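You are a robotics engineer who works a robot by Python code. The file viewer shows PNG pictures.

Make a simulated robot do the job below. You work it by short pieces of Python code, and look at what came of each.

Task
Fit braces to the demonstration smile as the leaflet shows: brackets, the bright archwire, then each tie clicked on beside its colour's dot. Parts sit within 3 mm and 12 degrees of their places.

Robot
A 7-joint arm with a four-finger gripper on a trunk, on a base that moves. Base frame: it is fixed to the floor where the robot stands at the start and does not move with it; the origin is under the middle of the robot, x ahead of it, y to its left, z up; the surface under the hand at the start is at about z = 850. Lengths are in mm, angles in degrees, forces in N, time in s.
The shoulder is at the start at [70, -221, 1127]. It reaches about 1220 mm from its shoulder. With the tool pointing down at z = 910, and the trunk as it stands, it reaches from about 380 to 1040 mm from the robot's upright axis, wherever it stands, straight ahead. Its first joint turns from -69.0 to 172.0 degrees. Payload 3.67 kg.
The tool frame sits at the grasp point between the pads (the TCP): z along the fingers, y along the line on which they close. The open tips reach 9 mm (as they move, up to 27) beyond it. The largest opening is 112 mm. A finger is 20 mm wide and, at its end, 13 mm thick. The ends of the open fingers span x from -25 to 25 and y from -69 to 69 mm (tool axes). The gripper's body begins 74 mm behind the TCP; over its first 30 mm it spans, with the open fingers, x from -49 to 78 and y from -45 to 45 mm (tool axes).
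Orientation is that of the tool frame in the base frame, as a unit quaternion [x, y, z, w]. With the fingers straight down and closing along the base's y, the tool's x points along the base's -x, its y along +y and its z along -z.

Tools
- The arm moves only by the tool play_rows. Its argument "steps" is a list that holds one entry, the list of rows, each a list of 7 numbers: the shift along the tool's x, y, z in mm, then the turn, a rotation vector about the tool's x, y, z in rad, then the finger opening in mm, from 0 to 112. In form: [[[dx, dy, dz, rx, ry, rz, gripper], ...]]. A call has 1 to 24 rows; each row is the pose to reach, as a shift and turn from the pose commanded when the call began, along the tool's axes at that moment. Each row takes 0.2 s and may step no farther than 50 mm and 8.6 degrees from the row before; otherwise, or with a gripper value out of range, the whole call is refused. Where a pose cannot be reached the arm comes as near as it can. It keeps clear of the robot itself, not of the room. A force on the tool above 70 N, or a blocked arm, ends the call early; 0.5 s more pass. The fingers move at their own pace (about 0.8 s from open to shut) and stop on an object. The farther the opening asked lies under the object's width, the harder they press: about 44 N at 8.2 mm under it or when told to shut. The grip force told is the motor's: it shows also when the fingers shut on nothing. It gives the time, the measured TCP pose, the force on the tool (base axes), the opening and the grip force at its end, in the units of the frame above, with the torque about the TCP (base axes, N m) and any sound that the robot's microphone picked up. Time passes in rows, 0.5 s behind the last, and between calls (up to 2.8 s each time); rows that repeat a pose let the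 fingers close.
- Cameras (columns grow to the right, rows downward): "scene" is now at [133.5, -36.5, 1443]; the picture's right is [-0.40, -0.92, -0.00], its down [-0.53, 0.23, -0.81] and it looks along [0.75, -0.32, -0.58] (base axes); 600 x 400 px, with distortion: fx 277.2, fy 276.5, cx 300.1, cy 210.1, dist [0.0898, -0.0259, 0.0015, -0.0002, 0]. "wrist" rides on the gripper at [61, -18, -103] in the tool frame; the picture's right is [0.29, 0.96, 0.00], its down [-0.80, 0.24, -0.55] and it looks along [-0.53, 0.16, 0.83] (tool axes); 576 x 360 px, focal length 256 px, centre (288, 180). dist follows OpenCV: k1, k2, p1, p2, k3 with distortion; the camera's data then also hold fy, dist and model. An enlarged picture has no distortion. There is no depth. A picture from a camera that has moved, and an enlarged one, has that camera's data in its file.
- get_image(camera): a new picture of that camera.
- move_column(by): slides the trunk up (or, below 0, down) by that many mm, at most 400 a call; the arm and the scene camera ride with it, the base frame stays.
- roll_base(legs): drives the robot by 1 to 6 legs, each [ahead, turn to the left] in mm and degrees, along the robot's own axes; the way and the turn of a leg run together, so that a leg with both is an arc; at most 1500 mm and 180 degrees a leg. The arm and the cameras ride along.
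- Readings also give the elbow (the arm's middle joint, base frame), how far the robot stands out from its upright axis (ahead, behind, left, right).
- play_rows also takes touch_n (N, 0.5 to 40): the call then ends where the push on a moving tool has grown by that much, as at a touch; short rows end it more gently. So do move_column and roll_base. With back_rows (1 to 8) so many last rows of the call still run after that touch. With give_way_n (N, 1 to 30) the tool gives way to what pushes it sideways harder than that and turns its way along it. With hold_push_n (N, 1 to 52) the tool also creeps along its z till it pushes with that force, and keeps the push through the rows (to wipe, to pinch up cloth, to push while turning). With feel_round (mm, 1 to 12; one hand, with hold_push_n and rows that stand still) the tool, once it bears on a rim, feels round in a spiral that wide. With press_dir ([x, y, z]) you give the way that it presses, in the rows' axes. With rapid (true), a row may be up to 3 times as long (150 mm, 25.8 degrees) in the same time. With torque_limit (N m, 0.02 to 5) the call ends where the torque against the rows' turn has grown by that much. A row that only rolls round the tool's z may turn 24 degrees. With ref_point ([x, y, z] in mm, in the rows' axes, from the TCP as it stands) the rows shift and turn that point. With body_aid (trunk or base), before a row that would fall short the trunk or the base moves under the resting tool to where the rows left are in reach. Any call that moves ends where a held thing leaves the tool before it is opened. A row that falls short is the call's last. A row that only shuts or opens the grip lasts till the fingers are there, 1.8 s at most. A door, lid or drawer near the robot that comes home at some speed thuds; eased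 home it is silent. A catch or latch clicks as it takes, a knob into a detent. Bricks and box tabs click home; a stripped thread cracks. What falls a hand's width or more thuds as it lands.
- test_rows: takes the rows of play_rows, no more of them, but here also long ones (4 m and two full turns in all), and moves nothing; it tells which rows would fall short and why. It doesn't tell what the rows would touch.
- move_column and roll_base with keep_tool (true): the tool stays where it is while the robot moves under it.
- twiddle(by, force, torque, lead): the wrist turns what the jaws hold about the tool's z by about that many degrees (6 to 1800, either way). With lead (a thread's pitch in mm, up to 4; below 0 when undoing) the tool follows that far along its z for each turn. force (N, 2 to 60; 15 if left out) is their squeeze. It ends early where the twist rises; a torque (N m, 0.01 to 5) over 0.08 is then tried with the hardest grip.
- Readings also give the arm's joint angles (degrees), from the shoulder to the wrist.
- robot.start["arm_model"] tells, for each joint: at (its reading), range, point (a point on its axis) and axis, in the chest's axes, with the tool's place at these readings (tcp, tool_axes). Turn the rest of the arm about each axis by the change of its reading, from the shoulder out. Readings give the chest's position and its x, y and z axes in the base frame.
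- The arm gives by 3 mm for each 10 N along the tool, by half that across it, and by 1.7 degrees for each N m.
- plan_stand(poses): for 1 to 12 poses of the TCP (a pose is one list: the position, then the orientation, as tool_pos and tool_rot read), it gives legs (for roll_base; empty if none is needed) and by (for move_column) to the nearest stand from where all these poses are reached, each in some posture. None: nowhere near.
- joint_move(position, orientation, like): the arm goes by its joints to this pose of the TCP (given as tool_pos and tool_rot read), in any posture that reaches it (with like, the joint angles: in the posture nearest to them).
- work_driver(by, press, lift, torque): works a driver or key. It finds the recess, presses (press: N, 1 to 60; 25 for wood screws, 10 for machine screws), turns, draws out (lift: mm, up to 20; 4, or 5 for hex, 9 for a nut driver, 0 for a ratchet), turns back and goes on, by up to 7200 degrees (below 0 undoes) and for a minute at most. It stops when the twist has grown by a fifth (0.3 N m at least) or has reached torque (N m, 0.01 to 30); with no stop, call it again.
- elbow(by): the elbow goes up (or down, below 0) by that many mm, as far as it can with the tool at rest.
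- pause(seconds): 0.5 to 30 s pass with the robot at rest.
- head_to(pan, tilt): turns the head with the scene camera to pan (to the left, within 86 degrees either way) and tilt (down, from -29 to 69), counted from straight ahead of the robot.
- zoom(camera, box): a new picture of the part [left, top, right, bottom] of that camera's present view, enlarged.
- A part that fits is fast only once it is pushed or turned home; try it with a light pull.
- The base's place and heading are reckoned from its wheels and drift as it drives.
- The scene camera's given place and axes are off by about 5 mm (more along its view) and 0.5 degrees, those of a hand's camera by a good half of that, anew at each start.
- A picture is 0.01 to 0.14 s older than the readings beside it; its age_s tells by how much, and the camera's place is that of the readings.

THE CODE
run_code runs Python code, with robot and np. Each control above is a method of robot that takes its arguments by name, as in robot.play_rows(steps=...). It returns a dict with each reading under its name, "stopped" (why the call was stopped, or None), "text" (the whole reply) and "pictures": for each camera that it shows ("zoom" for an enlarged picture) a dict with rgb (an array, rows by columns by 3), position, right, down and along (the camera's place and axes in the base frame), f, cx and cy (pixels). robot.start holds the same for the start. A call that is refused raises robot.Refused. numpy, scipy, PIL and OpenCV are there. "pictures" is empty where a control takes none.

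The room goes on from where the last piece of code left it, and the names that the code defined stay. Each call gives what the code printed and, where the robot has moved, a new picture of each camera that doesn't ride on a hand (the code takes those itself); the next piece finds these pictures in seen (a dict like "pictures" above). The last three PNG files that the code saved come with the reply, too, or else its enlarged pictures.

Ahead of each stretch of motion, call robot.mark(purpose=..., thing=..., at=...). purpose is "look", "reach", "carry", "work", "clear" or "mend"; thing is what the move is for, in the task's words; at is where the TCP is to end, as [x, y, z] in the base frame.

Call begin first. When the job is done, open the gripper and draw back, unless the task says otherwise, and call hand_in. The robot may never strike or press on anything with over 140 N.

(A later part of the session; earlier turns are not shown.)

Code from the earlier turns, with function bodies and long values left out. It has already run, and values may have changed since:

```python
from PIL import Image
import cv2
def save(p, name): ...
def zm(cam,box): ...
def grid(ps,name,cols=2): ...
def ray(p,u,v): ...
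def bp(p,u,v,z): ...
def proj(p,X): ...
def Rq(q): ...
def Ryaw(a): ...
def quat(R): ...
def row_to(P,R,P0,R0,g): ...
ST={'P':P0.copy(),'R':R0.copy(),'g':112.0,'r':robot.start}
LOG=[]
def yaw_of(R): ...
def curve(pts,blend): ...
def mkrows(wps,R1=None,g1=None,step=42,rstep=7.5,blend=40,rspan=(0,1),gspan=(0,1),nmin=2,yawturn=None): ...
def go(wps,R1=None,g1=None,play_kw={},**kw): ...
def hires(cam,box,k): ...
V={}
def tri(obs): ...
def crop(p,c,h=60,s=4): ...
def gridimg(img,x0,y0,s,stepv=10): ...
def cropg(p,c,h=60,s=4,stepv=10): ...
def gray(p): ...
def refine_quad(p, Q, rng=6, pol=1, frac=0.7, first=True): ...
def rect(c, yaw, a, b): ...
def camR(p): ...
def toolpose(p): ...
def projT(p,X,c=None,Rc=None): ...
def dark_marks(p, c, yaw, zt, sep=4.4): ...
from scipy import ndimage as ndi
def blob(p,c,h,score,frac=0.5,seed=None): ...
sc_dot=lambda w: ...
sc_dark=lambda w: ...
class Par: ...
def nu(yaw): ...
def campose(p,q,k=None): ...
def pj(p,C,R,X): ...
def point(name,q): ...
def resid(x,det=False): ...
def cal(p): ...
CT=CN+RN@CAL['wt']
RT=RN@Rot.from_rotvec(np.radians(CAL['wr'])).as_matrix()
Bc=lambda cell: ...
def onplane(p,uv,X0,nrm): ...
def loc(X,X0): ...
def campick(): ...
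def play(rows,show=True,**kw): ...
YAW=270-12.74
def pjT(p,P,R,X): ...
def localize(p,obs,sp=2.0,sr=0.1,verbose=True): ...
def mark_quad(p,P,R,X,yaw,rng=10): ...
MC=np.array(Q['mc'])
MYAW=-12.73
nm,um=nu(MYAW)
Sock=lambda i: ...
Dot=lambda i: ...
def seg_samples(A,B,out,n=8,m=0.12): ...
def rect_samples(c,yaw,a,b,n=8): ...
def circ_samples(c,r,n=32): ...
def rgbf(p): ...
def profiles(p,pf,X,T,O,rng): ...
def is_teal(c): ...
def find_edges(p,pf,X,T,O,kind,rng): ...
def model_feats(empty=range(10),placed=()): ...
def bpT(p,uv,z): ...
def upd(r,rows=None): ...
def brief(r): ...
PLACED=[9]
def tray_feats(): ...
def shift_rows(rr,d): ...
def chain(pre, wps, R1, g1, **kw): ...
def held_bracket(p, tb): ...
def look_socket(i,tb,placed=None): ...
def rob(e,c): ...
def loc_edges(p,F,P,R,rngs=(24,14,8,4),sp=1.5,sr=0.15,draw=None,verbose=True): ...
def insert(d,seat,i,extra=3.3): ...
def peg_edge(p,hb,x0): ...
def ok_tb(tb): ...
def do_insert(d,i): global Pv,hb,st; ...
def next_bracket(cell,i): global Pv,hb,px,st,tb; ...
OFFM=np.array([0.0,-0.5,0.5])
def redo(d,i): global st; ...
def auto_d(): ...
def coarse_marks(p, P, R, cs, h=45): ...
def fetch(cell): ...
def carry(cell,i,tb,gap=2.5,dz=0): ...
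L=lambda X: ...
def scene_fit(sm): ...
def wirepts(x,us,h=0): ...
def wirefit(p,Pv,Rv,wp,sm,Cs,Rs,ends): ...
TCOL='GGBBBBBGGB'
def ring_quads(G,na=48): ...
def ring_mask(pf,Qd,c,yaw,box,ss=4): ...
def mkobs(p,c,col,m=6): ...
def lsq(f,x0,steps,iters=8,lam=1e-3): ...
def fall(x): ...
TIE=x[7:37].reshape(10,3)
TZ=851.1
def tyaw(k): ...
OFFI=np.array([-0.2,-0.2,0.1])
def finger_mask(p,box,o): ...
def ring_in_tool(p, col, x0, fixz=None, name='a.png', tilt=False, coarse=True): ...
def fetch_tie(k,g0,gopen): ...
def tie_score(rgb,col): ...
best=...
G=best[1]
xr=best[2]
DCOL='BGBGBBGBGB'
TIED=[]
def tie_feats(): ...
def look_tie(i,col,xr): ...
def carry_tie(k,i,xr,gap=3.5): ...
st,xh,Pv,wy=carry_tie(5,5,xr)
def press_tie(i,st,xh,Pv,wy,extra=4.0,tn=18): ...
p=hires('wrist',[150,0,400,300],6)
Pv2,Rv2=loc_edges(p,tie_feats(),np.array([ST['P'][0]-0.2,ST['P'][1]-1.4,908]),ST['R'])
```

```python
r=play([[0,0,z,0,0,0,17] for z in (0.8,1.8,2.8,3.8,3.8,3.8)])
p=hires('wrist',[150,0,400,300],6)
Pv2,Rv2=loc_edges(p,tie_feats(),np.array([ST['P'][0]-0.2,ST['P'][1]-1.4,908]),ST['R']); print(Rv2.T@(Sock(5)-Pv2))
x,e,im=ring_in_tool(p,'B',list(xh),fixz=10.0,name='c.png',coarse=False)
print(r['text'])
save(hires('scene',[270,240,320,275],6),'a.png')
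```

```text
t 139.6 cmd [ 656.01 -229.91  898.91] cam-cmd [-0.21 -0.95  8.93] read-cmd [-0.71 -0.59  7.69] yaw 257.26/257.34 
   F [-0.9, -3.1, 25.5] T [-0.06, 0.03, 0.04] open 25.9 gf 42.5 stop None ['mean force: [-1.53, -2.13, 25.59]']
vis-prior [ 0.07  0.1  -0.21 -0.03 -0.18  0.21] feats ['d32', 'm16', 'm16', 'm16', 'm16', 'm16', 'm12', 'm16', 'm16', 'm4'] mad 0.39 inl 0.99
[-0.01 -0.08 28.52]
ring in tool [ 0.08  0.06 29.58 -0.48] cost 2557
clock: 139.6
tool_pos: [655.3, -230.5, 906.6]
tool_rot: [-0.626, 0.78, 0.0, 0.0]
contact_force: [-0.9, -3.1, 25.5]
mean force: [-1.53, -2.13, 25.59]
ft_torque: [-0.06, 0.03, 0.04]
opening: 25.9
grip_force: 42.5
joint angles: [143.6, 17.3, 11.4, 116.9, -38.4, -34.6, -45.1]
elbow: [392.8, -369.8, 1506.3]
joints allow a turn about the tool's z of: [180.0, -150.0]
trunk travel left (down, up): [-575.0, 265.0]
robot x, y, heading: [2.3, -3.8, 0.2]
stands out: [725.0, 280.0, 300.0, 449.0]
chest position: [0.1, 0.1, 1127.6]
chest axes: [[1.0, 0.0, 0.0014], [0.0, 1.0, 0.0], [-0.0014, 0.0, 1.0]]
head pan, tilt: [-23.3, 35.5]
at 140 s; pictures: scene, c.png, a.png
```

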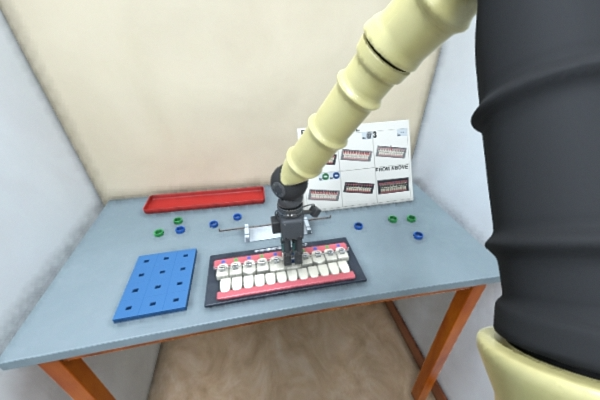

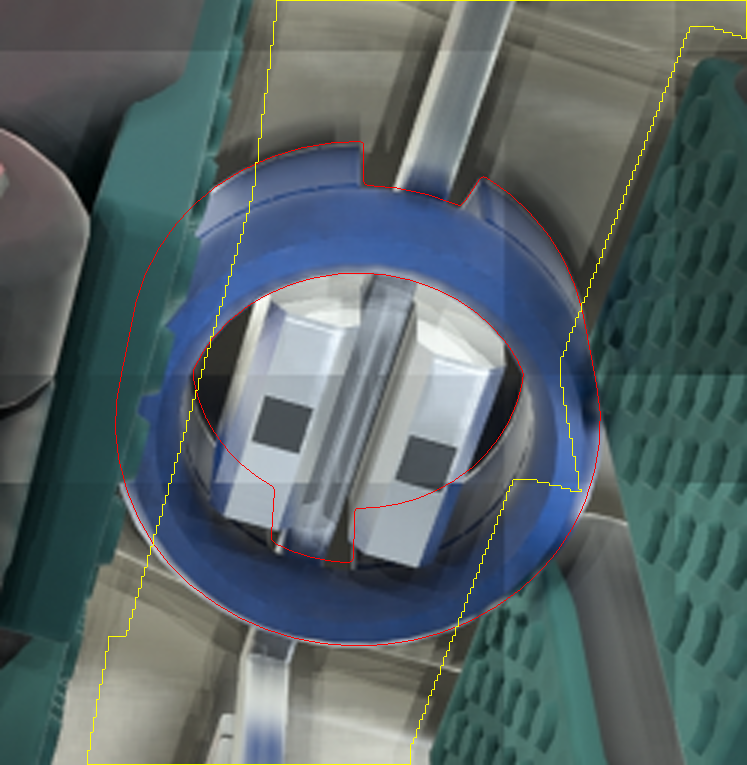

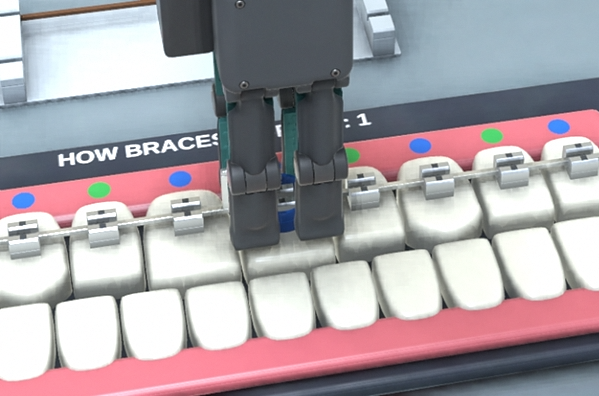

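```python
grid([cropg(hires('scene',[270,240,320,275],6),(288,215),40,10)],'a.png',1)
robot.mark(purpose='work',thing='light pull on the tie',at=[656,-230,909.4])
r=play([[0,0,-z,0,0,0,17] for z in (4,8,9.6,10.5,10.5,10.5)])
p=hires('wrist',[150,0,400,300],6)
Pv2,Rv2=loc_edges(p,tie_feats(),np.array([ST['P'][0]-0.2,ST['P'][1]-1.4,908.5]),ST['R']); print(Rv2.T@(Sock(5)-Pv2))
x,e,im=ring_in_tool(p,'B',list(xh),fixz=10.0,name='c.png',coarse=False)
```

```text
t 140.9 cmd [ 656.01 -229.91  909.41] cam-cmd [-0.39  0.67 -0.89] read-cmd [ 0.49  0.21 -1.71] yaw 257.26/257.36 
   F [-0.5, -0.4, 0.1] T [0.01, 0.04, -0.02] open 25.9 gf 42.5 stop None ['mean force: [-0.07, -0.17, -0.1]']
vis-prior [ 0.77  0.92 -0.59  0.06 -0.11  0.22] feats ['d32', 'm16', 'm16', 'm16', 'm16', 'm16', 'm12', 'm16', 'm16'] mad 0.38 inl 0.99
[ 0.97  0.39 28.64]
ring in tool [ 0.09  0.03 29.56 -0.51] cost 2611
at 141 s; pictures: scene, a.png, c.png
```

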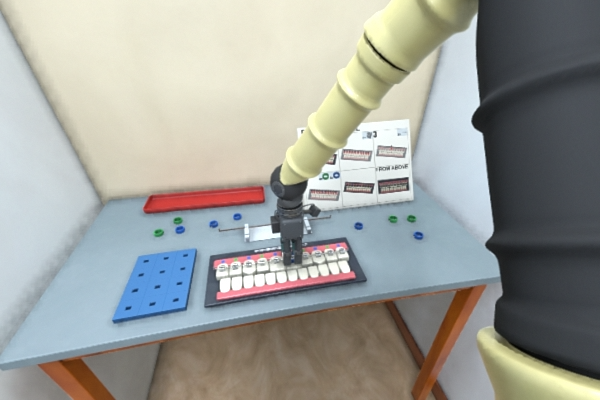

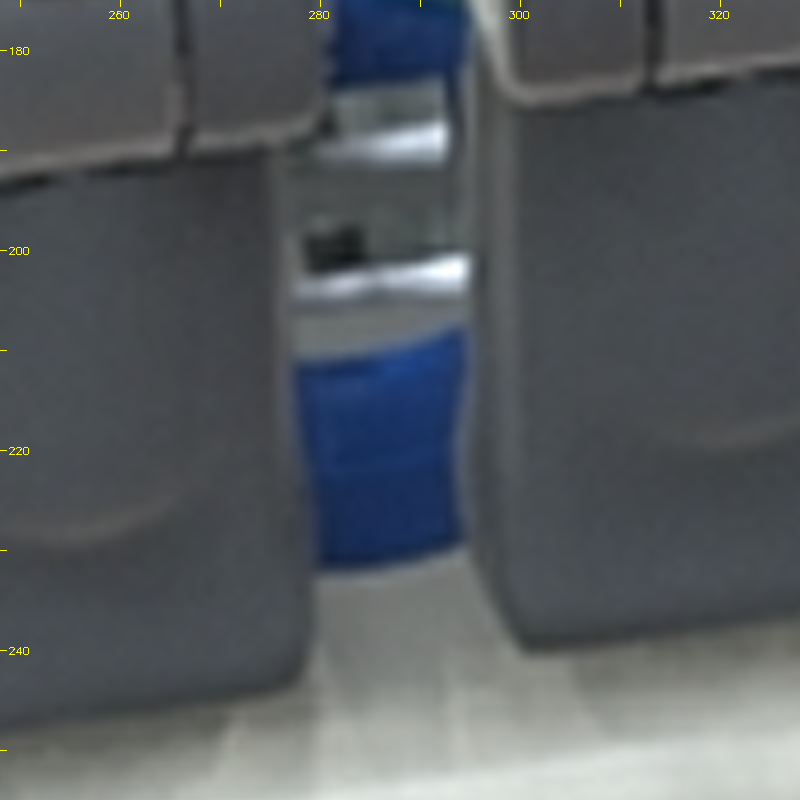

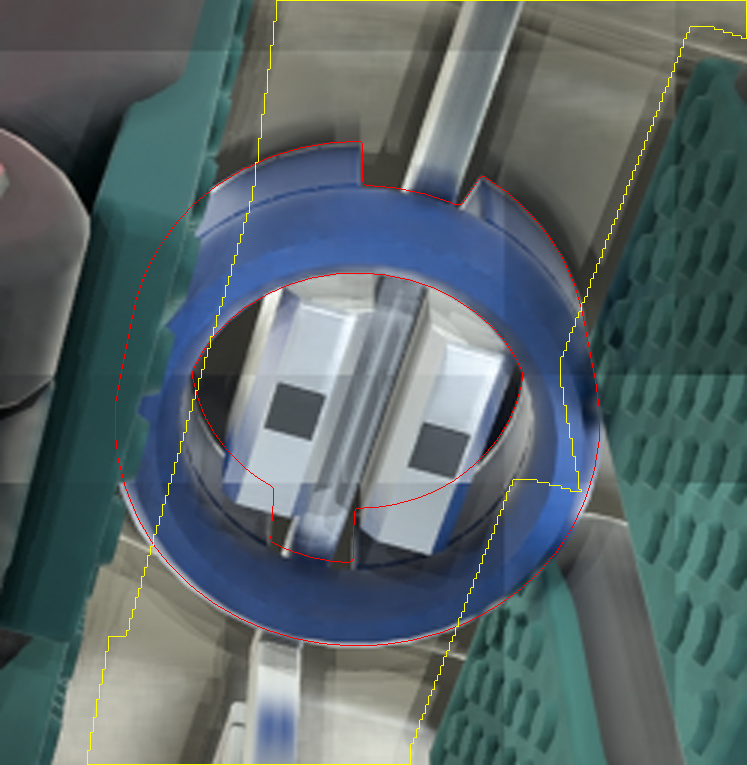

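```python
sm=hires('scene',[200,225,370,290],6); Cs,Rs=scene_fit(sm); smc=dict(sm); smc.update(position=Cs,right=Rs[:,0],down=Rs[:,1],along=Rs[:,2])
ctr=Pv2+Rv2@np.array([0.3,0.05,28.6])
c=np.round(proj(smc,ctr+[0,0,5])[0]); im=cropg(sm,c,40,10)
for z,r_,col in ((0,14.1,(255,0,0)),(7,14.1,(0,255,0)),(12,11.5,(255,255,0))):
    X,_,_=circ_samples(np.array([ctr[0],ctr[1],MC[2]+z]),r_,120)
    for q in proj(smc,X): cv2.circle(im,tuple(np.round((q-c+40)*10).astype(int)),1,col,-1)
for q in proj(smc,np.concatenate([rect(Sock(5)+s*4.33*nm+[0,0,10],MYAW,3,2.95) for s in (1,-1)])): cv2.circle(im,tuple(np.round((q-c+40)*10).astype(int)),2,(255,0,255),-1)
Image.fromarray(im).save('a.png')
save(sm,'b.png')
ps=[zm('scene',b) for b in ([305,182,341,206],[341,178,377,202],[313,169,341,184],[345,180,363,192])]
grid(ps,'c.png')
```

```text
scene fit 8 [ 0.4   0.07  0.15 -0.   -0.01 -0.01] mad 0.04
at 141 s; pictures: a.png, b.png, c.png
```

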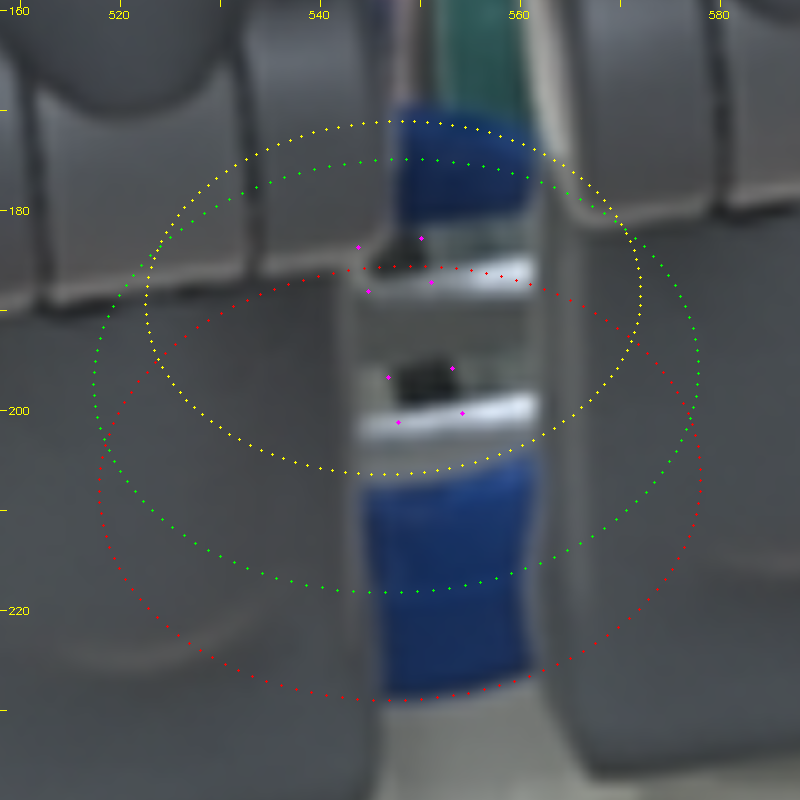

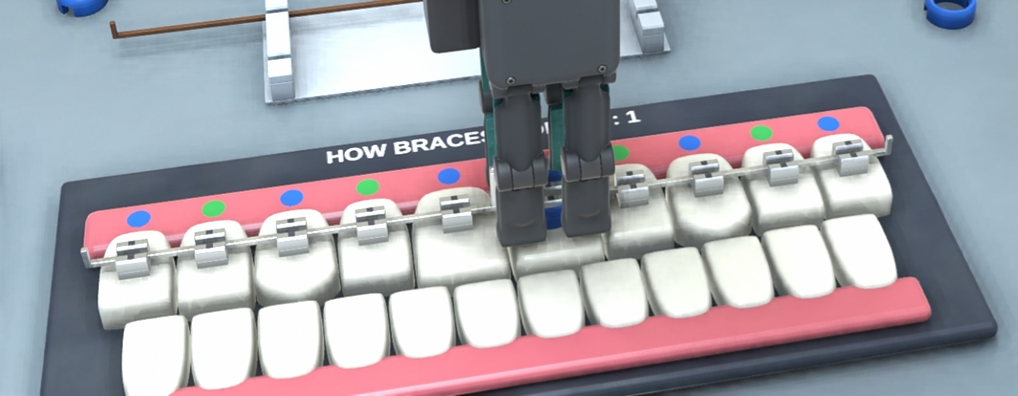

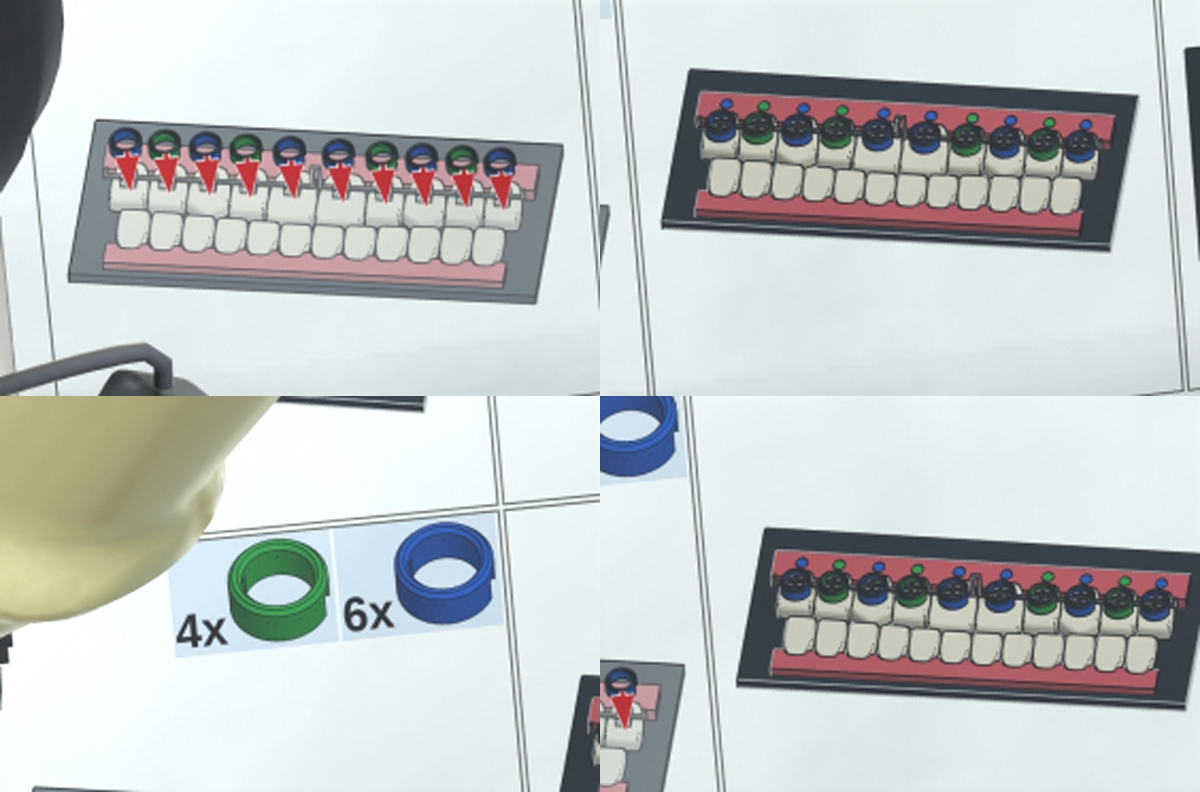

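```python
robot.mark(purpose='mend',thing='blue tie that did not click: grip higher and press again',at=[656,-230,910.8])
dx,dy=0.5,0.25
r=play([[0,0,0,0,0,0,32],[dx,dy,-3,0,0,0,32],[dx,dy,-3,0,0,0,18],[dx,dy,-1,0,0,0,18],[dx,dy,1,0,0,0,18],[dx,dy,3,0,0,0,18],[dx,dy,3,0,0,0,18]])
p=hires('wrist',[150,0,400,300],6)
Pv2,Rv2=loc_edges(p,tie_feats(),np.array([ST['P'][0]-0.0,ST['P'][1]-1.0,911]),ST['R']); print(Rv2.T@(Sock(5)-Pv2))
x,e,im=ring_in_tool(p,'B',[0,0,32,0],fixz=1.0,name='c.png',coarse=False)
```

```text
t 143.1 cmd [ 655.65 -230.35  906.41] cam-cmd [0.26 1.33 4.53] read-cmd [0.05 0.65 3.79] yaw 257.26/257.50 
   F [-1.0, 0.5, 13.5] T [-0.03, 0.0, 0.03] open 25.9 gf 34.4 stop None []
vis-prior [ 0.52  0.33 -0.7   0.1  -0.14  0.24] feats ['d32', 'm16', 'm16', 'm16', 'm16', 'm16', 'm14', 'm16', 'm16'] mad 0.38 inl 0.99
[ 0.3   0.15 31.03]
ring in tool [-0.46  0.17 33.26  1.44] cost 2545
at 143 s; pictures: scene, c.png
```

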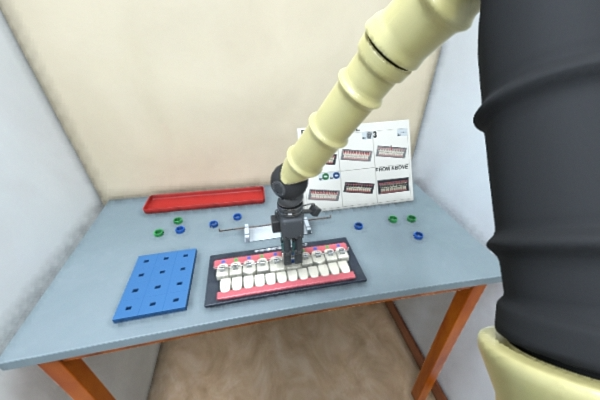

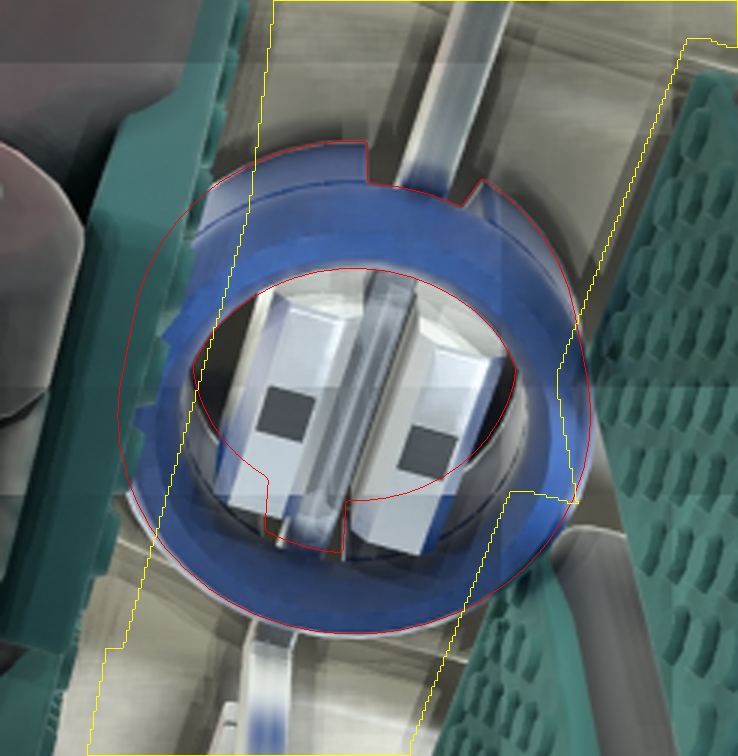

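```python
robot.mark(purpose='mend',thing='lift the blue tie clear and press it home again',at=[656,-230,910.3])
r=play([[0,0,z,0,0,0,17] for z in (-5,-11,-16.5,-16.5,-12,-7,-3,-1,0.5,0.5)],touch_n=25)
if 'heard' not in r and not r['stopped']:
    r=play([[0,0,z,0,0,0,17] for z in (2,4,6,7.5,9,9,9)])
p=hires('wrist',[150,0,400,300],6)
Pv2,Rv2=loc_edges(p,tie_feats(),np.array([ST['P'][0]-0.0,ST['P'][1]-1.0,910.3]),ST['R']); print(Rv2.T@(Sock(5)-Pv2))
x,e,im=ring_in_tool(p,'B',[0,0,32,0],fixz=1.0,name='c.png',coarse=False)
```

```text
t 145.3 cmd [ 655.65 -230.35  905.91] cam-cmd [1.24 0.54 4.86] read-cmd [0.55 0.55 4.29] yaw 257.26/257.40 
   F [-0.2, 0.2, 13.1] T [-0.04, 0.04, 0.0] open 25.9 gf 42.6 stop None []
t 146.8 cmd [ 655.65 -230.35  896.91] cam-cmd [ 1.95  0.19 12.86] read-cmd [ 1.45  0.45 11.79] yaw 257.26/257.38 
   F [-1.4, -2.5, 32.6] T [-0.07, 0.03, -0.06] open 25.9 gf 43.2 stop None ['mean force: [-2.06, -2.4, 32.75]']
vis-prior [ 1.2   0.55 -1.39  0.01 -0.25  0.18] feats ['d32', 'm16', 'm16', 'm16', 'm16', 'm16', 'm12', 'm16', 'm16'] mad 0.39 inl 1.00
[ 0.63  0.82 29.63]
ring in tool [-0.52 -0.03 31.98  2.48] cost 2535
at 147 s; pictures: scene, c.png
```

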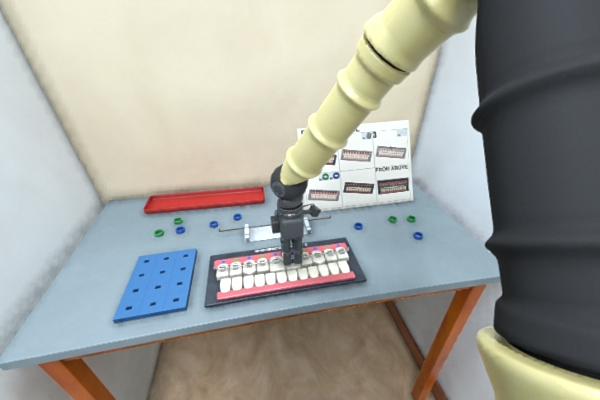

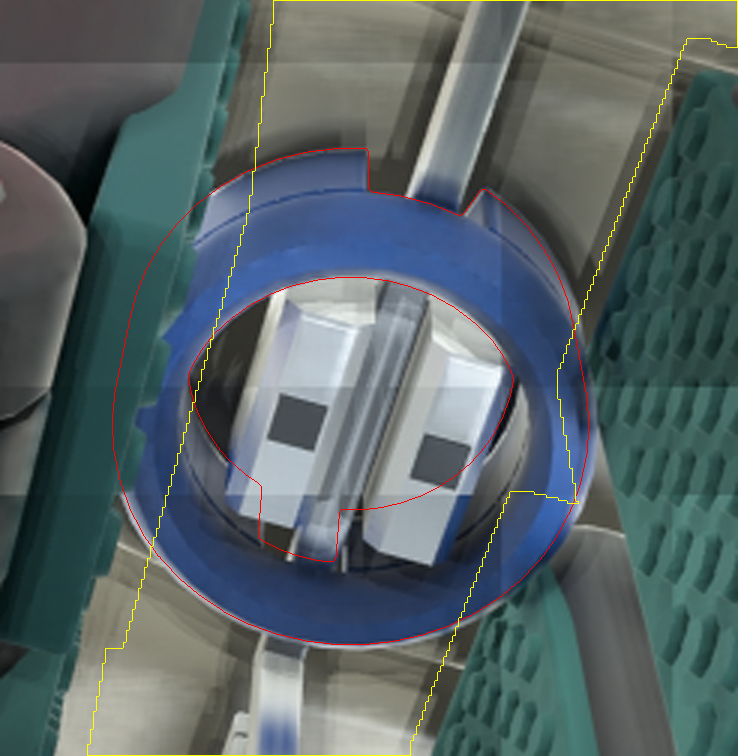

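```python
print([(l['clock'],l['heard']) for l in LOG if 'heard' in l])
def fetch_tie(k,g0,gopen,up=None):
    T=np.array([*TIE[k,:2],881.5])-OFFI; P=ST['P']
    up=max(0,(ST['r']['contact_force'][2]-3.0)/2.7) if up is None else up
    robot.mark(purpose='reach',thing=('green' if TCOL[k]=='G' else 'blue')+' tie',at=T.tolist())
    pre=[[0,0,-up,0,0,0,g0],[0,0,-up,0,0,0,gopen],[0,0,-up-5,0,0,0,gopen],[0,0,-up-15,0,0,0,gopen]]
    rows=chain(pre,[[P[0],P[1],962],[T[0],T[1],935],T],Ryaw(tyaw(k)),40,step=44,blend=[18,28],rspan=(0.12,0.85),gspan=(0.1,0.6))
    r=play(rows)
    p=hires('wrist',[195,70,385,250],6); V['last']=p
    x,e,im=ring_in_tool(p,TCOL[k],[0,0,30.2,0])
    return x,r
xr,r=fetch_tie(4,17,34,up=11.5)
sm=hires('scene',[200,225,370,290],6); save(sm,'b.png')
grid([cropg(sm,(530,190),60,7)],'c.png',1)
```

```text
[(16.7, 'snap'), (17.4, 'pop'), (19.8, 'snap'), (26.5, 'pop'), (34.1, 'snap'), (38.8, 'snap'), (49.6, 'snap'), (59.6, 'snap'), (71.7, 'snap'), (80.7, 'snap'), (90.2, 'snap'), (100.6, 'snap'), (109.3, 'snap'), (117.4, 'snap')]
t 150.8 cmd [ 950.9  -140.29  881.4 ] cam-cmd [1.35 1.04 6.38] read-cmd [0.7  1.89 5.8 ] yaw 248.40/248.66 
   F [-3.6, 0.8, 15.5] T [0.49, 0.27, 0.04] open 40.7 gf 2.1 stop None []
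ring in tool [ -7.14   5.05  44.45 -16.67] cost 10955
at 151 s; pictures: scene, a.png, b.png, c.png
```

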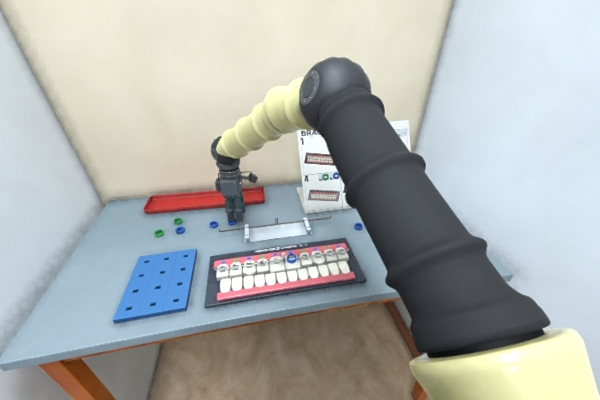

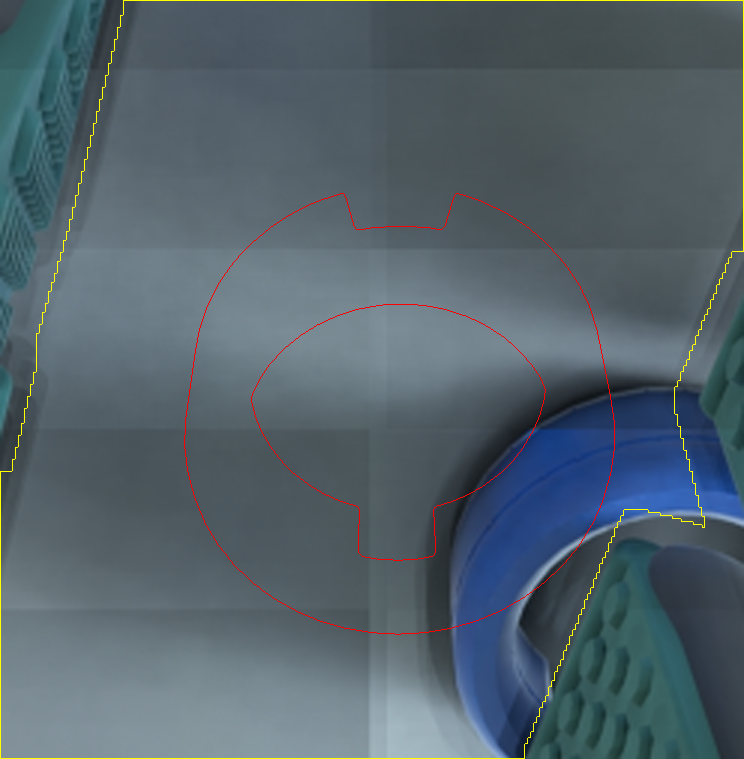

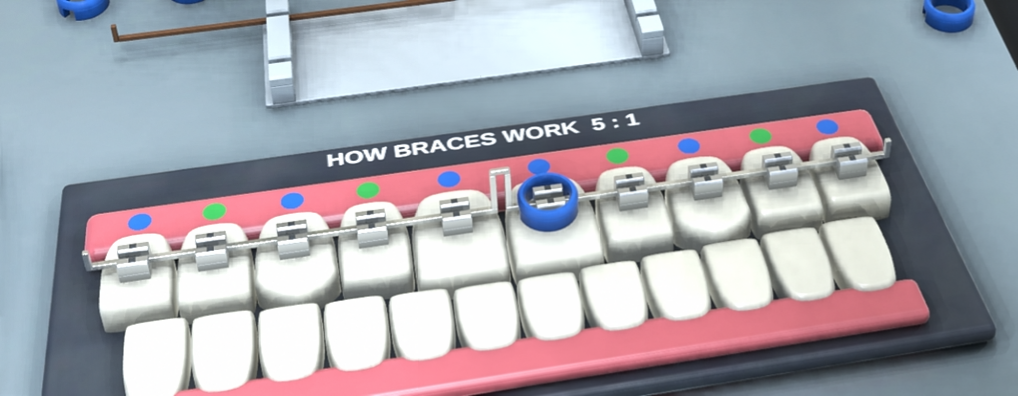

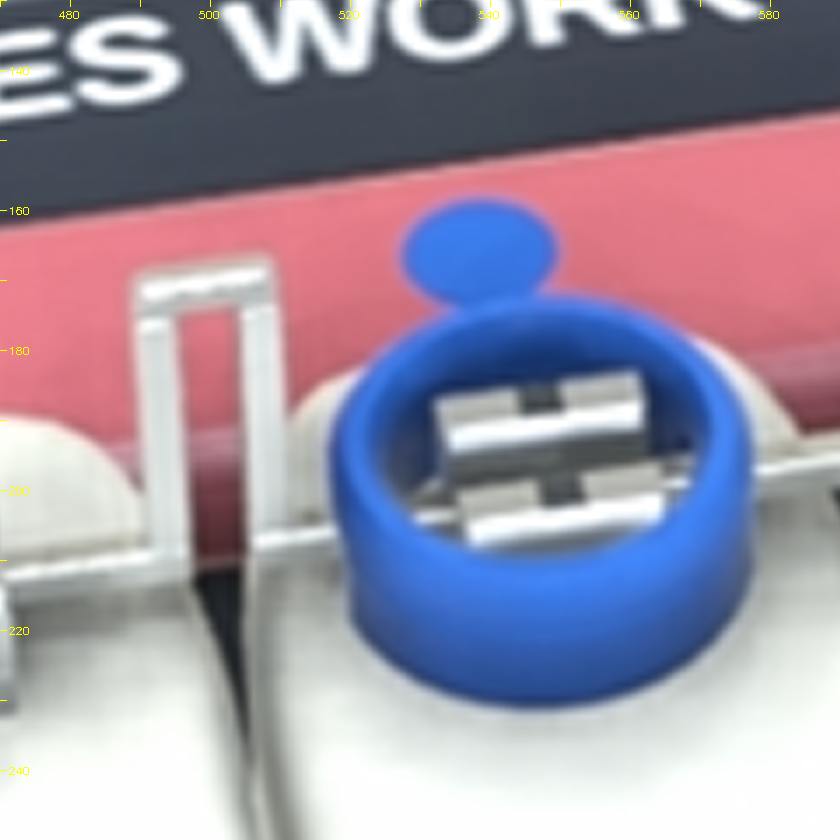

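```python
sx=hires('scene',[140,185,345,250],6); save(sx,'a.png')
p=hires('wrist',[100,0,480,320],4); V['mis']=p; im=Image.fromarray(p['rgb']); im.resize((im.size[0]*2//3,im.size[1]*2//3),Image.LANCZOS).save('b.png')
for l in LOG[-3:]: print(l['clock'],l['joint angles'],l['elbow'],l['chest position'],l['trunk travel left (down, up)'],l['robot x, y, heading'])
print(r['text'])
print(TIE[4])
```

```text
145.3 [143.8, 17.6, 11.6, 116.9, -38.5, -34.8, -45.0] [392.8, -370.3, 1508.1] [-0.8, -1.5, 1128.0] [-575.0, 265.0] [2.3, -3.8, 0.2]
146.8 [143.6, 17.4, 11.5, 116.8, -38.6, -34.5, -44.9] [398.4, -369.4, 1505.7] [-2.3, 0.4, 1127.6] [-575.0, 265.0] [2.3, -3.8, 0.2]
150.8 [116.7, 7.3, 23.2, 64.1, -27.4, -58.4, -48.9] [548.9, -273.4, 1331.3] [-0.9, 0.2, 1129.9] [-575.0, 265.0] [2.3, -3.8, 0.2]
clock: 150.8
tool_pos: [951.6, -138.4, 887.2]
tool_rot: [-0.564, 0.826, 0.007, 0.003]
contact_force: [-3.6, 0.8, 15.5]
ft_torque: [0.49, 0.27, 0.04]
opening: 40.7
grip_force: 2.1
joint angles: [116.7, 7.3, 23.2, 64.1, -27.4, -58.4, -48.9]
elbow: [548.9, -273.4, 1331.3]
joints allow a turn about the tool's z of: [250.0, -140.0]
trunk travel left (down, up): [-575.0, 265.0]
robot x, y, heading: [2.3, -3.8, 0.2]
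stands out: [1016.0, 280.0, 300.0, 358.0]
chest position: [-0.9, 0.2, 1129.9]
chest axes: [[1.0, 0.0001, 0.0011], [-0.0001, 1.0, 0.0001], [-0.0011, -0.0001, 1.0]]
head pan, tilt: [-23.3, 35.5]
[ 950.7  -140.49   68.4 ]
at 151 s; pictures: a.png, b.png
```

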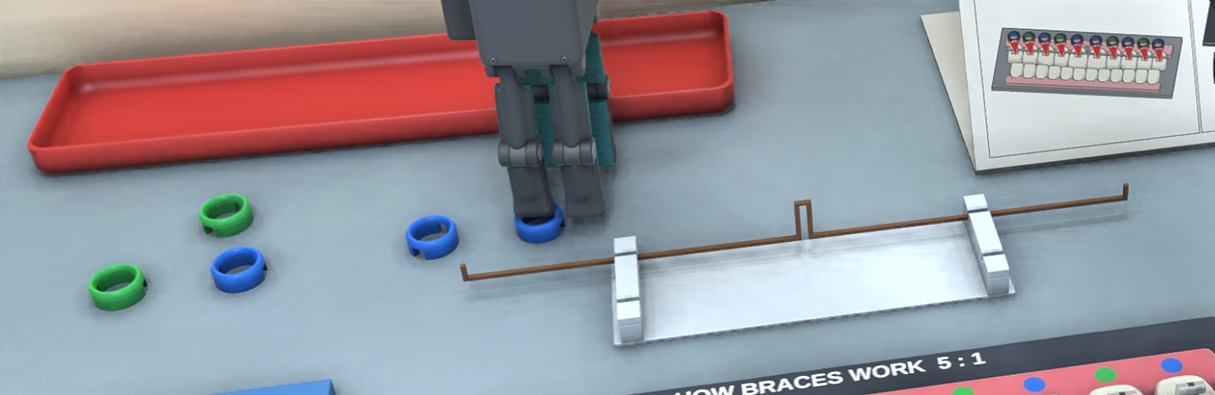

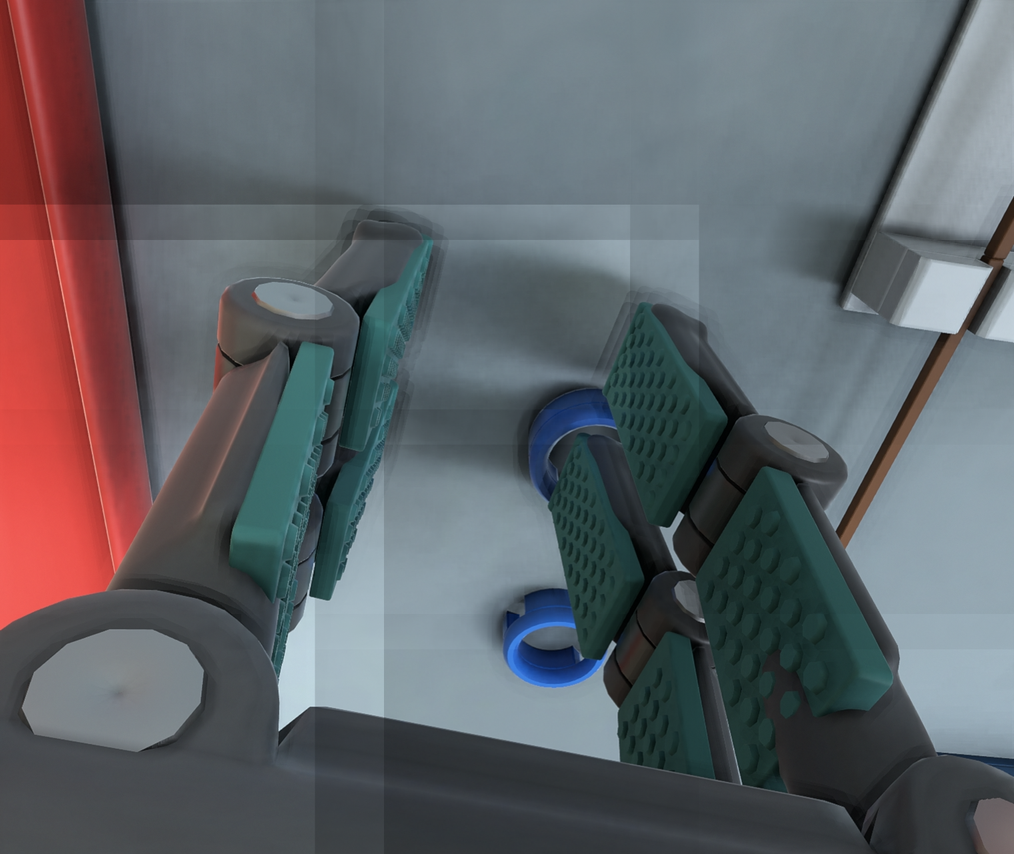

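```python
sxc=cal(sx)
def near_to_centre(uv):
    X=bp(sxc,*uv,TZ); d=X-sxc['position']; d[2]=0; return X+14.1*d/np.linalg.norm(d)
print(near_to_centre((432,259.5)),TIE[3]); c4=near_to_centre((539,243))-(near_to_centre((432,259.5))-[*TIE[3,:2],TZ]); print(c4)
P=ST['P']; Hh=np.array([c4[0],c4[1],903.0])
robot.mark(purpose='mend',thing='lift off the shifted blue tie and centre over it',at=Hh.tolist())
rows=chain([[0,0,-7,0,0,0,40],[0,0,-15,0,0,0,40]],[[P[0],P[1],903],Hh],None,42,step=12,blend=6)
r=play(rows)
def tie_from_hover(k,name='a.png'):
    p=hires('wrist',[175,40,405,260],6); V['last']=p
    z0=ST['P'][2]-TZ; U=pj(p,CT,RT,[[0,0,z0-6]])[0]
    sc=tie_score(p['rgb'],TCOL[k])>0.5; lab,n=ndi.label(ndi.binary_closing(sc,iterations=3)); best=None
    for j in range(1,n+1):
        M=lab==j
        if M.sum()<8000: continue
        yy,xx=np.nonzero(M); c=np.array([(xx.min()+xx.max())/2,(yy.min()+yy.max())/2]); d=np.linalg.norm(c-U)
        if best is None or d<best[0]: best=(d,c)
    t=bpT(p,best[1],z0-5.5); print('rough',t)
    return ring_in_tool(p,TCOL[k],[t[0],t[1],z0,0],name=name,fixz=3.0,wide=True)
_old=ring_in_tool
def ring_in_tool(p,col,x0,fixz=None,name='a.png',tilt=False,coarse=True,wide=False):
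    x,e,im=_old(p,col,x0,fixz,name,tilt,coarse)
    if wide:
        for y in (-75,-50,-30,30,50,75,90):
            x2,e2,im2=_old(p,col,[x[0],x[1],x[2],y],fixz,None,tilt,False)
            if e2<e*0.97: x,e,im=x2,e2,im2
        Image.fromarray(im).save(name); print('best',x)
    return x,e,im
xr,e,im=tie_from_hover(4)
```

```text
[941.38 -54.5  851.1 ] [941.95 -57.38 135.93]
[ 932.03 -117.79  851.1 ]
t 152.6 cmd [ 932.03 -117.79  903.  ] cam-cmd [ 0.04  0.05 -1.08] read-cmd [-0.43  0.29 -3.3 ] yaw 248.40/248.49 
   F [-1.0, -0.5, -0.4] T [-0.01, -0.03, -0.03] open 41.7 gf 0.0 stop None []
rough [-13.78  21.26  46.4 ]
ring in tool [-13.19  24.65  51.41   8.02] cost 203
ring in tool [-13.41  24.55  51.67 -83.24] cost 602
ring in tool [-13.41  24.58  51.77 -55.1 ] cost 774
ring in tool [-13.29  24.61  51.58 -29.91] cost 849
ring in tool [-13.19  24.63  51.38   8.55] cost 156
ring in tool [-13.44  24.63  51.67  64.71] cost 464
ring in tool [-13.46  24.62  51.71  66.41] cost 462
ring in tool [-13.44  24.61  51.66  67.35] cost 465
best [-13.19  24.63  51.38   8.55]
at 153 s; pictures: scene, a.png
```

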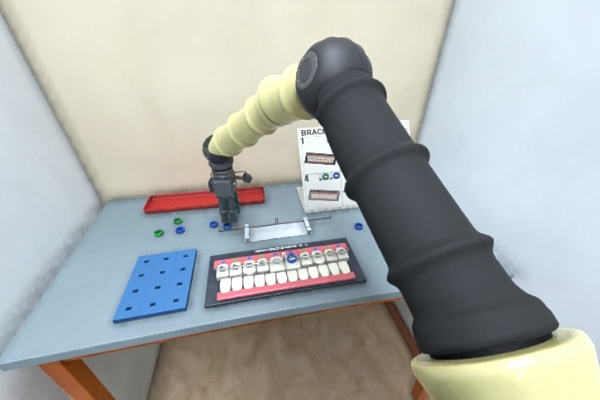

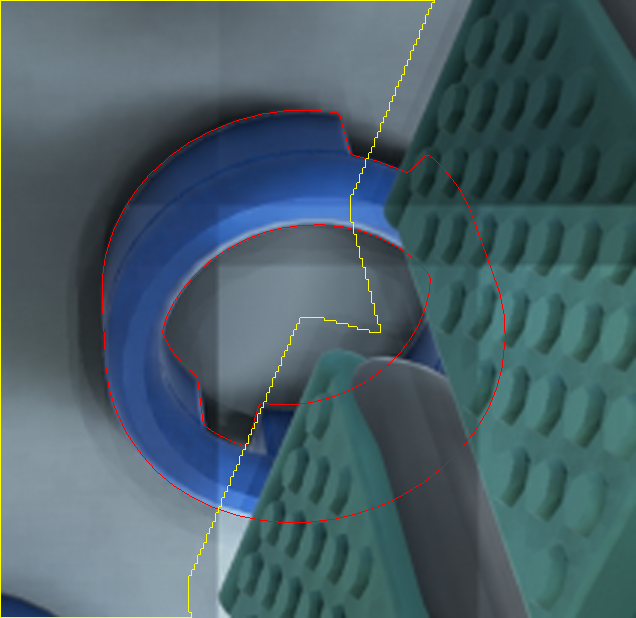

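```python
c4=ST['P']+ST['R']@np.array([xr[0],xr[1],0]); TIE[4]=[c4[0],c4[1],(yaw_of(ST['R'])-xr[3])%180]; print(TIE[4],L(c4))
Hh=np.array([c4[0],c4[1],900.0])+0.8*nm
robot.mark(purpose='reach',thing='blue tie',at=[c4[0],c4[1],881.5])
r=go([Hh],Ryaw(YAW),33,step=12)
xr,e,im=tie_from_hover(4)
p=V['last']; im=Image.fromarray(p['rgb']); im.resize((im.size[0]*2//3,im.size[1]*2//3),Image.LANCZOS).save('b.png')
save(hires('scene',[190,195,270,245],6),'c.png')
```

```text
[913.98 -96.46  59.85] [221.9 166.3 903. ]
t 153.9 cmd [914.76 -96.64 900.  ] cam-cmd [ 0.63  0.29 -1.09] read-cmd [ 0.04  0.04 -0.7 ] yaw 257.26/257.13 
   F [0.2, 0.4, 0.4] T [0.04, 0.04, 0.01] open 32.4 gf 0.0 stop None []
rough [ 0.84  1.29 43.4 ]
ring in tool [ 0.55  1.33 48.4  16.9 ] cost 334
ring in tool [  0.46   1.24  48.43 -91.64] cost 938
ring in tool [  0.44   1.25  48.54 -57.71] cost 1295
ring in tool [  0.51   1.26  48.43 -30.08] cost 1533
ring in tool [ 0.59  1.31 48.3  16.86] cost 382
ring in tool [ 0.46  1.29 48.45 69.95] cost 883
ring in tool [ 0.44  1.28 48.49 76.04] cost 881
ring in tool [ 0.44  1.28 48.49 78.27] cost 884
best [ 0.55  1.33 48.4  16.9 ]
at 154 s; pictures: scene, a.png, b.png, c.png
```

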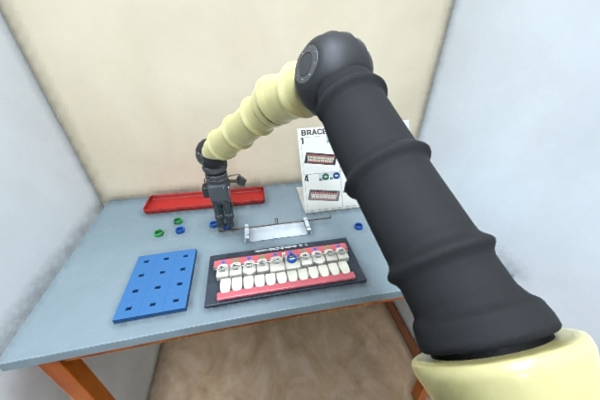

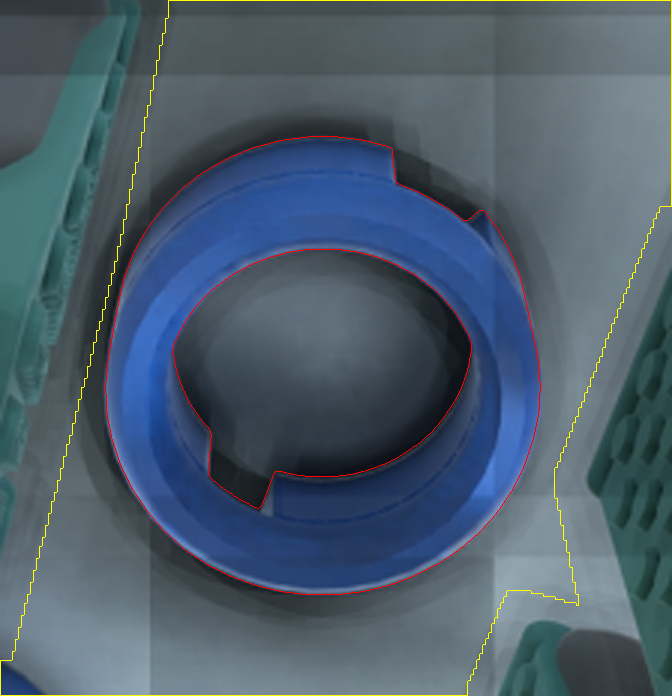

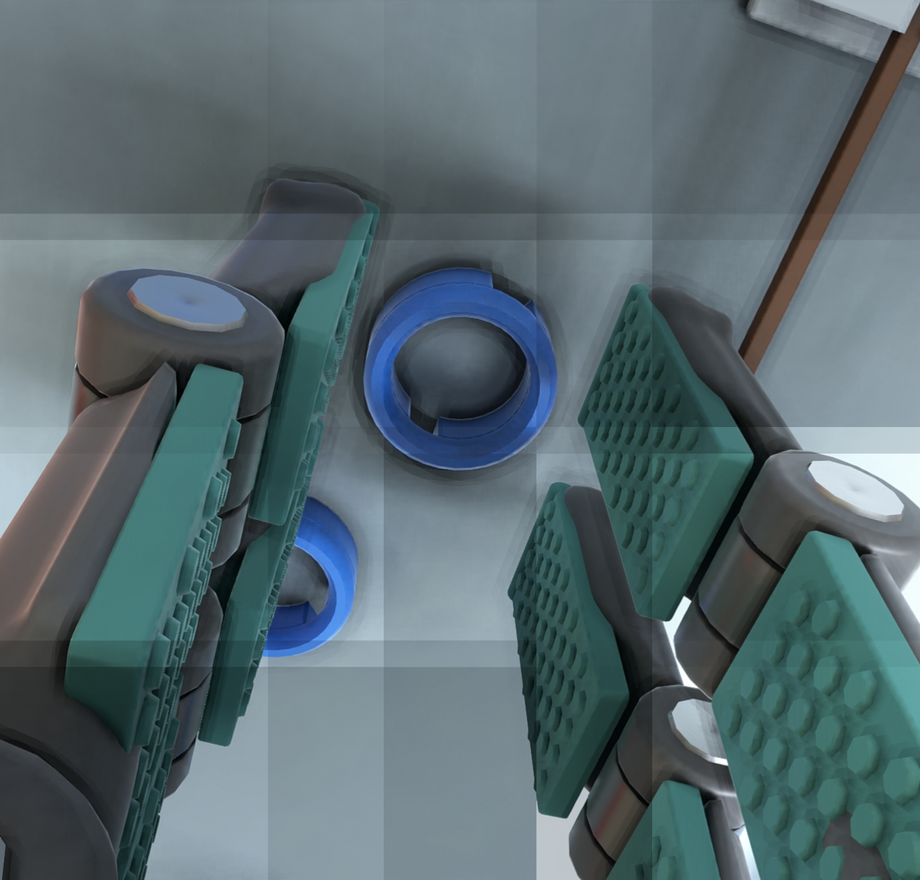

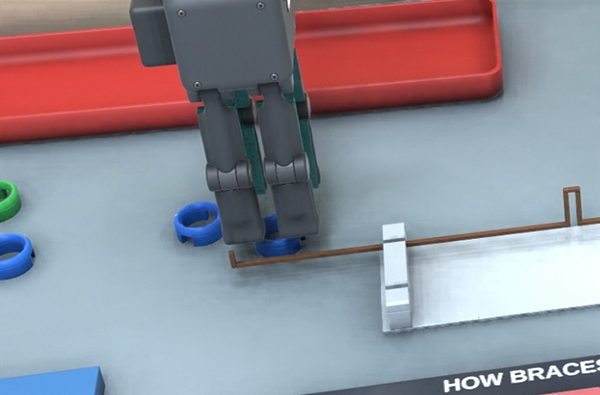

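```python
print('brown wire edge',bpT(p,(742*1.5,345*1.5),31.9),bpT(p,(850*1.5,122*1.5),31.9))
r=play([[0.5,0.8,z,0,0,0,33] for z in (4,10,15,18.0)],touch_n=4)
p=hires('wrist',[195,70,385,250],6); V['last']=p
xr,e,im=_old(p,'B',[0,0.5,30.4,17],fixz=2.0,coarse=False)
```

```text
brown wire edge [19.82 35.49 31.9 ] [49.49 35.57 31.9 ]
t 155.2 cmd [913.87 -96.95 882.  ] cam-cmd [ 0.3  -0.74 -1.39] read-cmd [ 0.23 -1.05 -3.5 ] yaw 257.26/257.19 
   F [1.0, -0.5, -0.8] T [-0.03, 0.01, -0.01] open 32.4 gf 0.2 stop None []
ring in tool [-0.99  0.82 29.91 16.94] cost 323
at 155 s; pictures: scene, a.png
```

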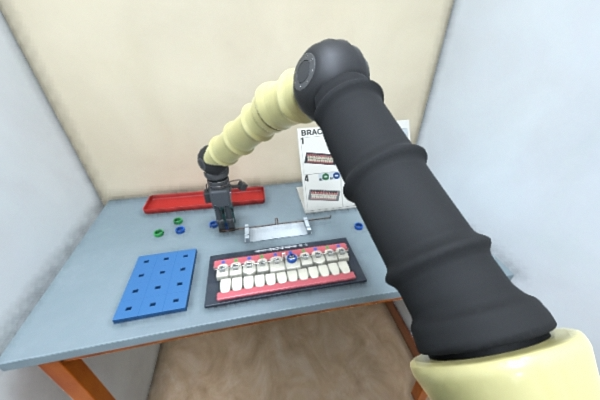

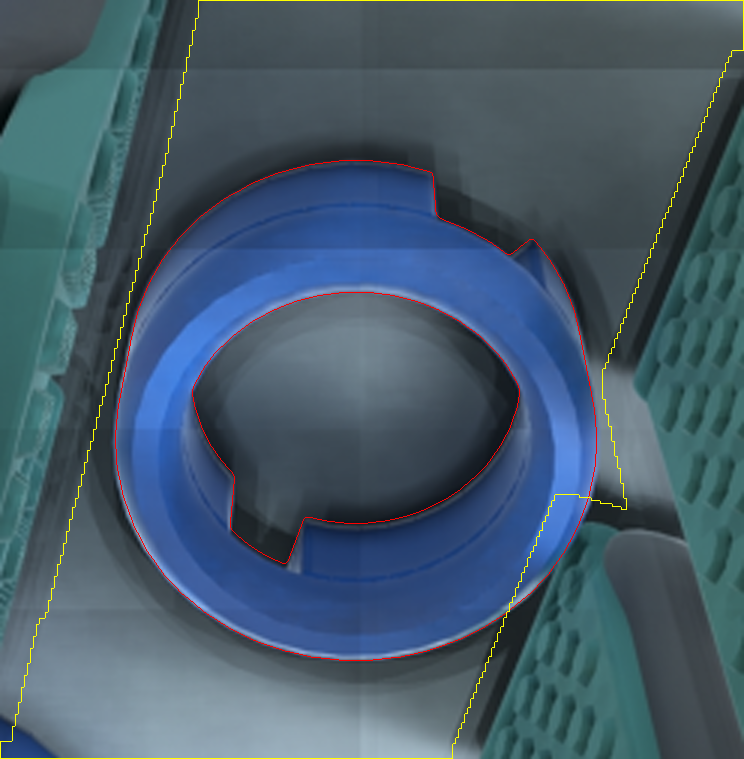

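```python
def look_tie(i,col,xr):
    p=hires('wrist',[150,0,400,300],6); V['last']=p; dr=p['rgb'].copy()
    x,e,im=_old(p,col,[0.3,0.0,xr[2],xr[3]],4.0,None,False,False)
    Pv,Rv=loc_edges(p,tie_feats(),0.5*(ST['P']+OFFM)+0.5*(ST['Pm']-[0,0.6,0.4]),ST['R'],draw=dr)
    st=Rv.T@(Sock(i)-Pv); wy=(yaw_of(Rv)-YAW)
    print('socket',st,'diff',st[:2]-x[:2],'to seat %.2f'%(st[2]-x[2]),'wire dir in tool %.2f notch %.2f'%(wy,x[3]),'vis-cmd',Pv-ST['P'])
    a=cv2.resize(dr[:1500,300:1200],(450,750),interpolation=cv2.INTER_AREA)
    h=max(750,im.shape[0]); o=np.zeros((h,450+im.shape[1],3),np.uint8); o[:750,:450]=a; o[:im.shape[0],450:]=im; Image.fromarray(o).save('b.png')
    return st,x,Pv,wy
def carry_tie(k,i,xr,gap=4.5):
    assert TCOL[k]==DCOL[i]
    dz=float(np.clip(xr[2]-30.0,-1.5,2.0)) if abs(xr[2]-30.0)>0.8 else 0.0
    xr=xr-np.array([0,0,dz,0]); dx,dy=xr[0]-0.2,xr[1]-0.05
    H=Sock(i).copy(); H[2]=MC[2]+10+gap+xr[2]; H=H-OFFM; P=ST['P']
    robot.mark(purpose='carry',thing=('green' if TCOL[k]=='G' else 'blue')+' tie to tooth %d'%(i+1),at=(H-[0,0,10+gap]).tolist())
    pre=[[dx,dy,dz,0,0,0,31],[dx,dy,dz,0,0,0,19],[dx,dy,dz-4,0,0,0,19],[dx,dy,dz-13,0,0,0,19]]
    rows=chain(pre,[[P[0],P[1],948],[H[0],H[1],962],H],Ryaw(YAW+xr[3]),19,step=44,blend=[25,16],rspan=(0.18,0.82))
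    r=play(rows)
    return look_tie(i,TCOL[k],xr)
OFFM=np.array([0.0,-0.7,-0.4])
st,xh,Pv,wy=carry_tie(4,4,xr)
```

```text
t 159.1 cmd [ 665.74 -187.61  924.08] cam-cmd [ 1.73  2.79 -0.72] read-cmd [ 1.26  0.61 -2.48] yaw 274.20/274.42 
   F [-0.8, -0.4, -0.2] T [0.02, -0.02, 0.0] open 26.2 gf 25.8 stop None []
ring in tool [-0.08 -0.04 30.84 15.88] cost 1218
vis-prior [ 0.77 -0.6  -0.82  0.02 -0.09  0.08] feats ['d17', 'd32', 'm16', 'm12', 'm16', 'm16', 'm16'] mad 0.40 inl 0.94
socket [ 0.73  1.76 43.22] diff [0.81 1.8 ] to seat 12.38 wire dir in tool 17.03 notch 15.88 vis-cmd [ 1.63  0.14 -1.58]
at 159 s; pictures: scene, b.png
```

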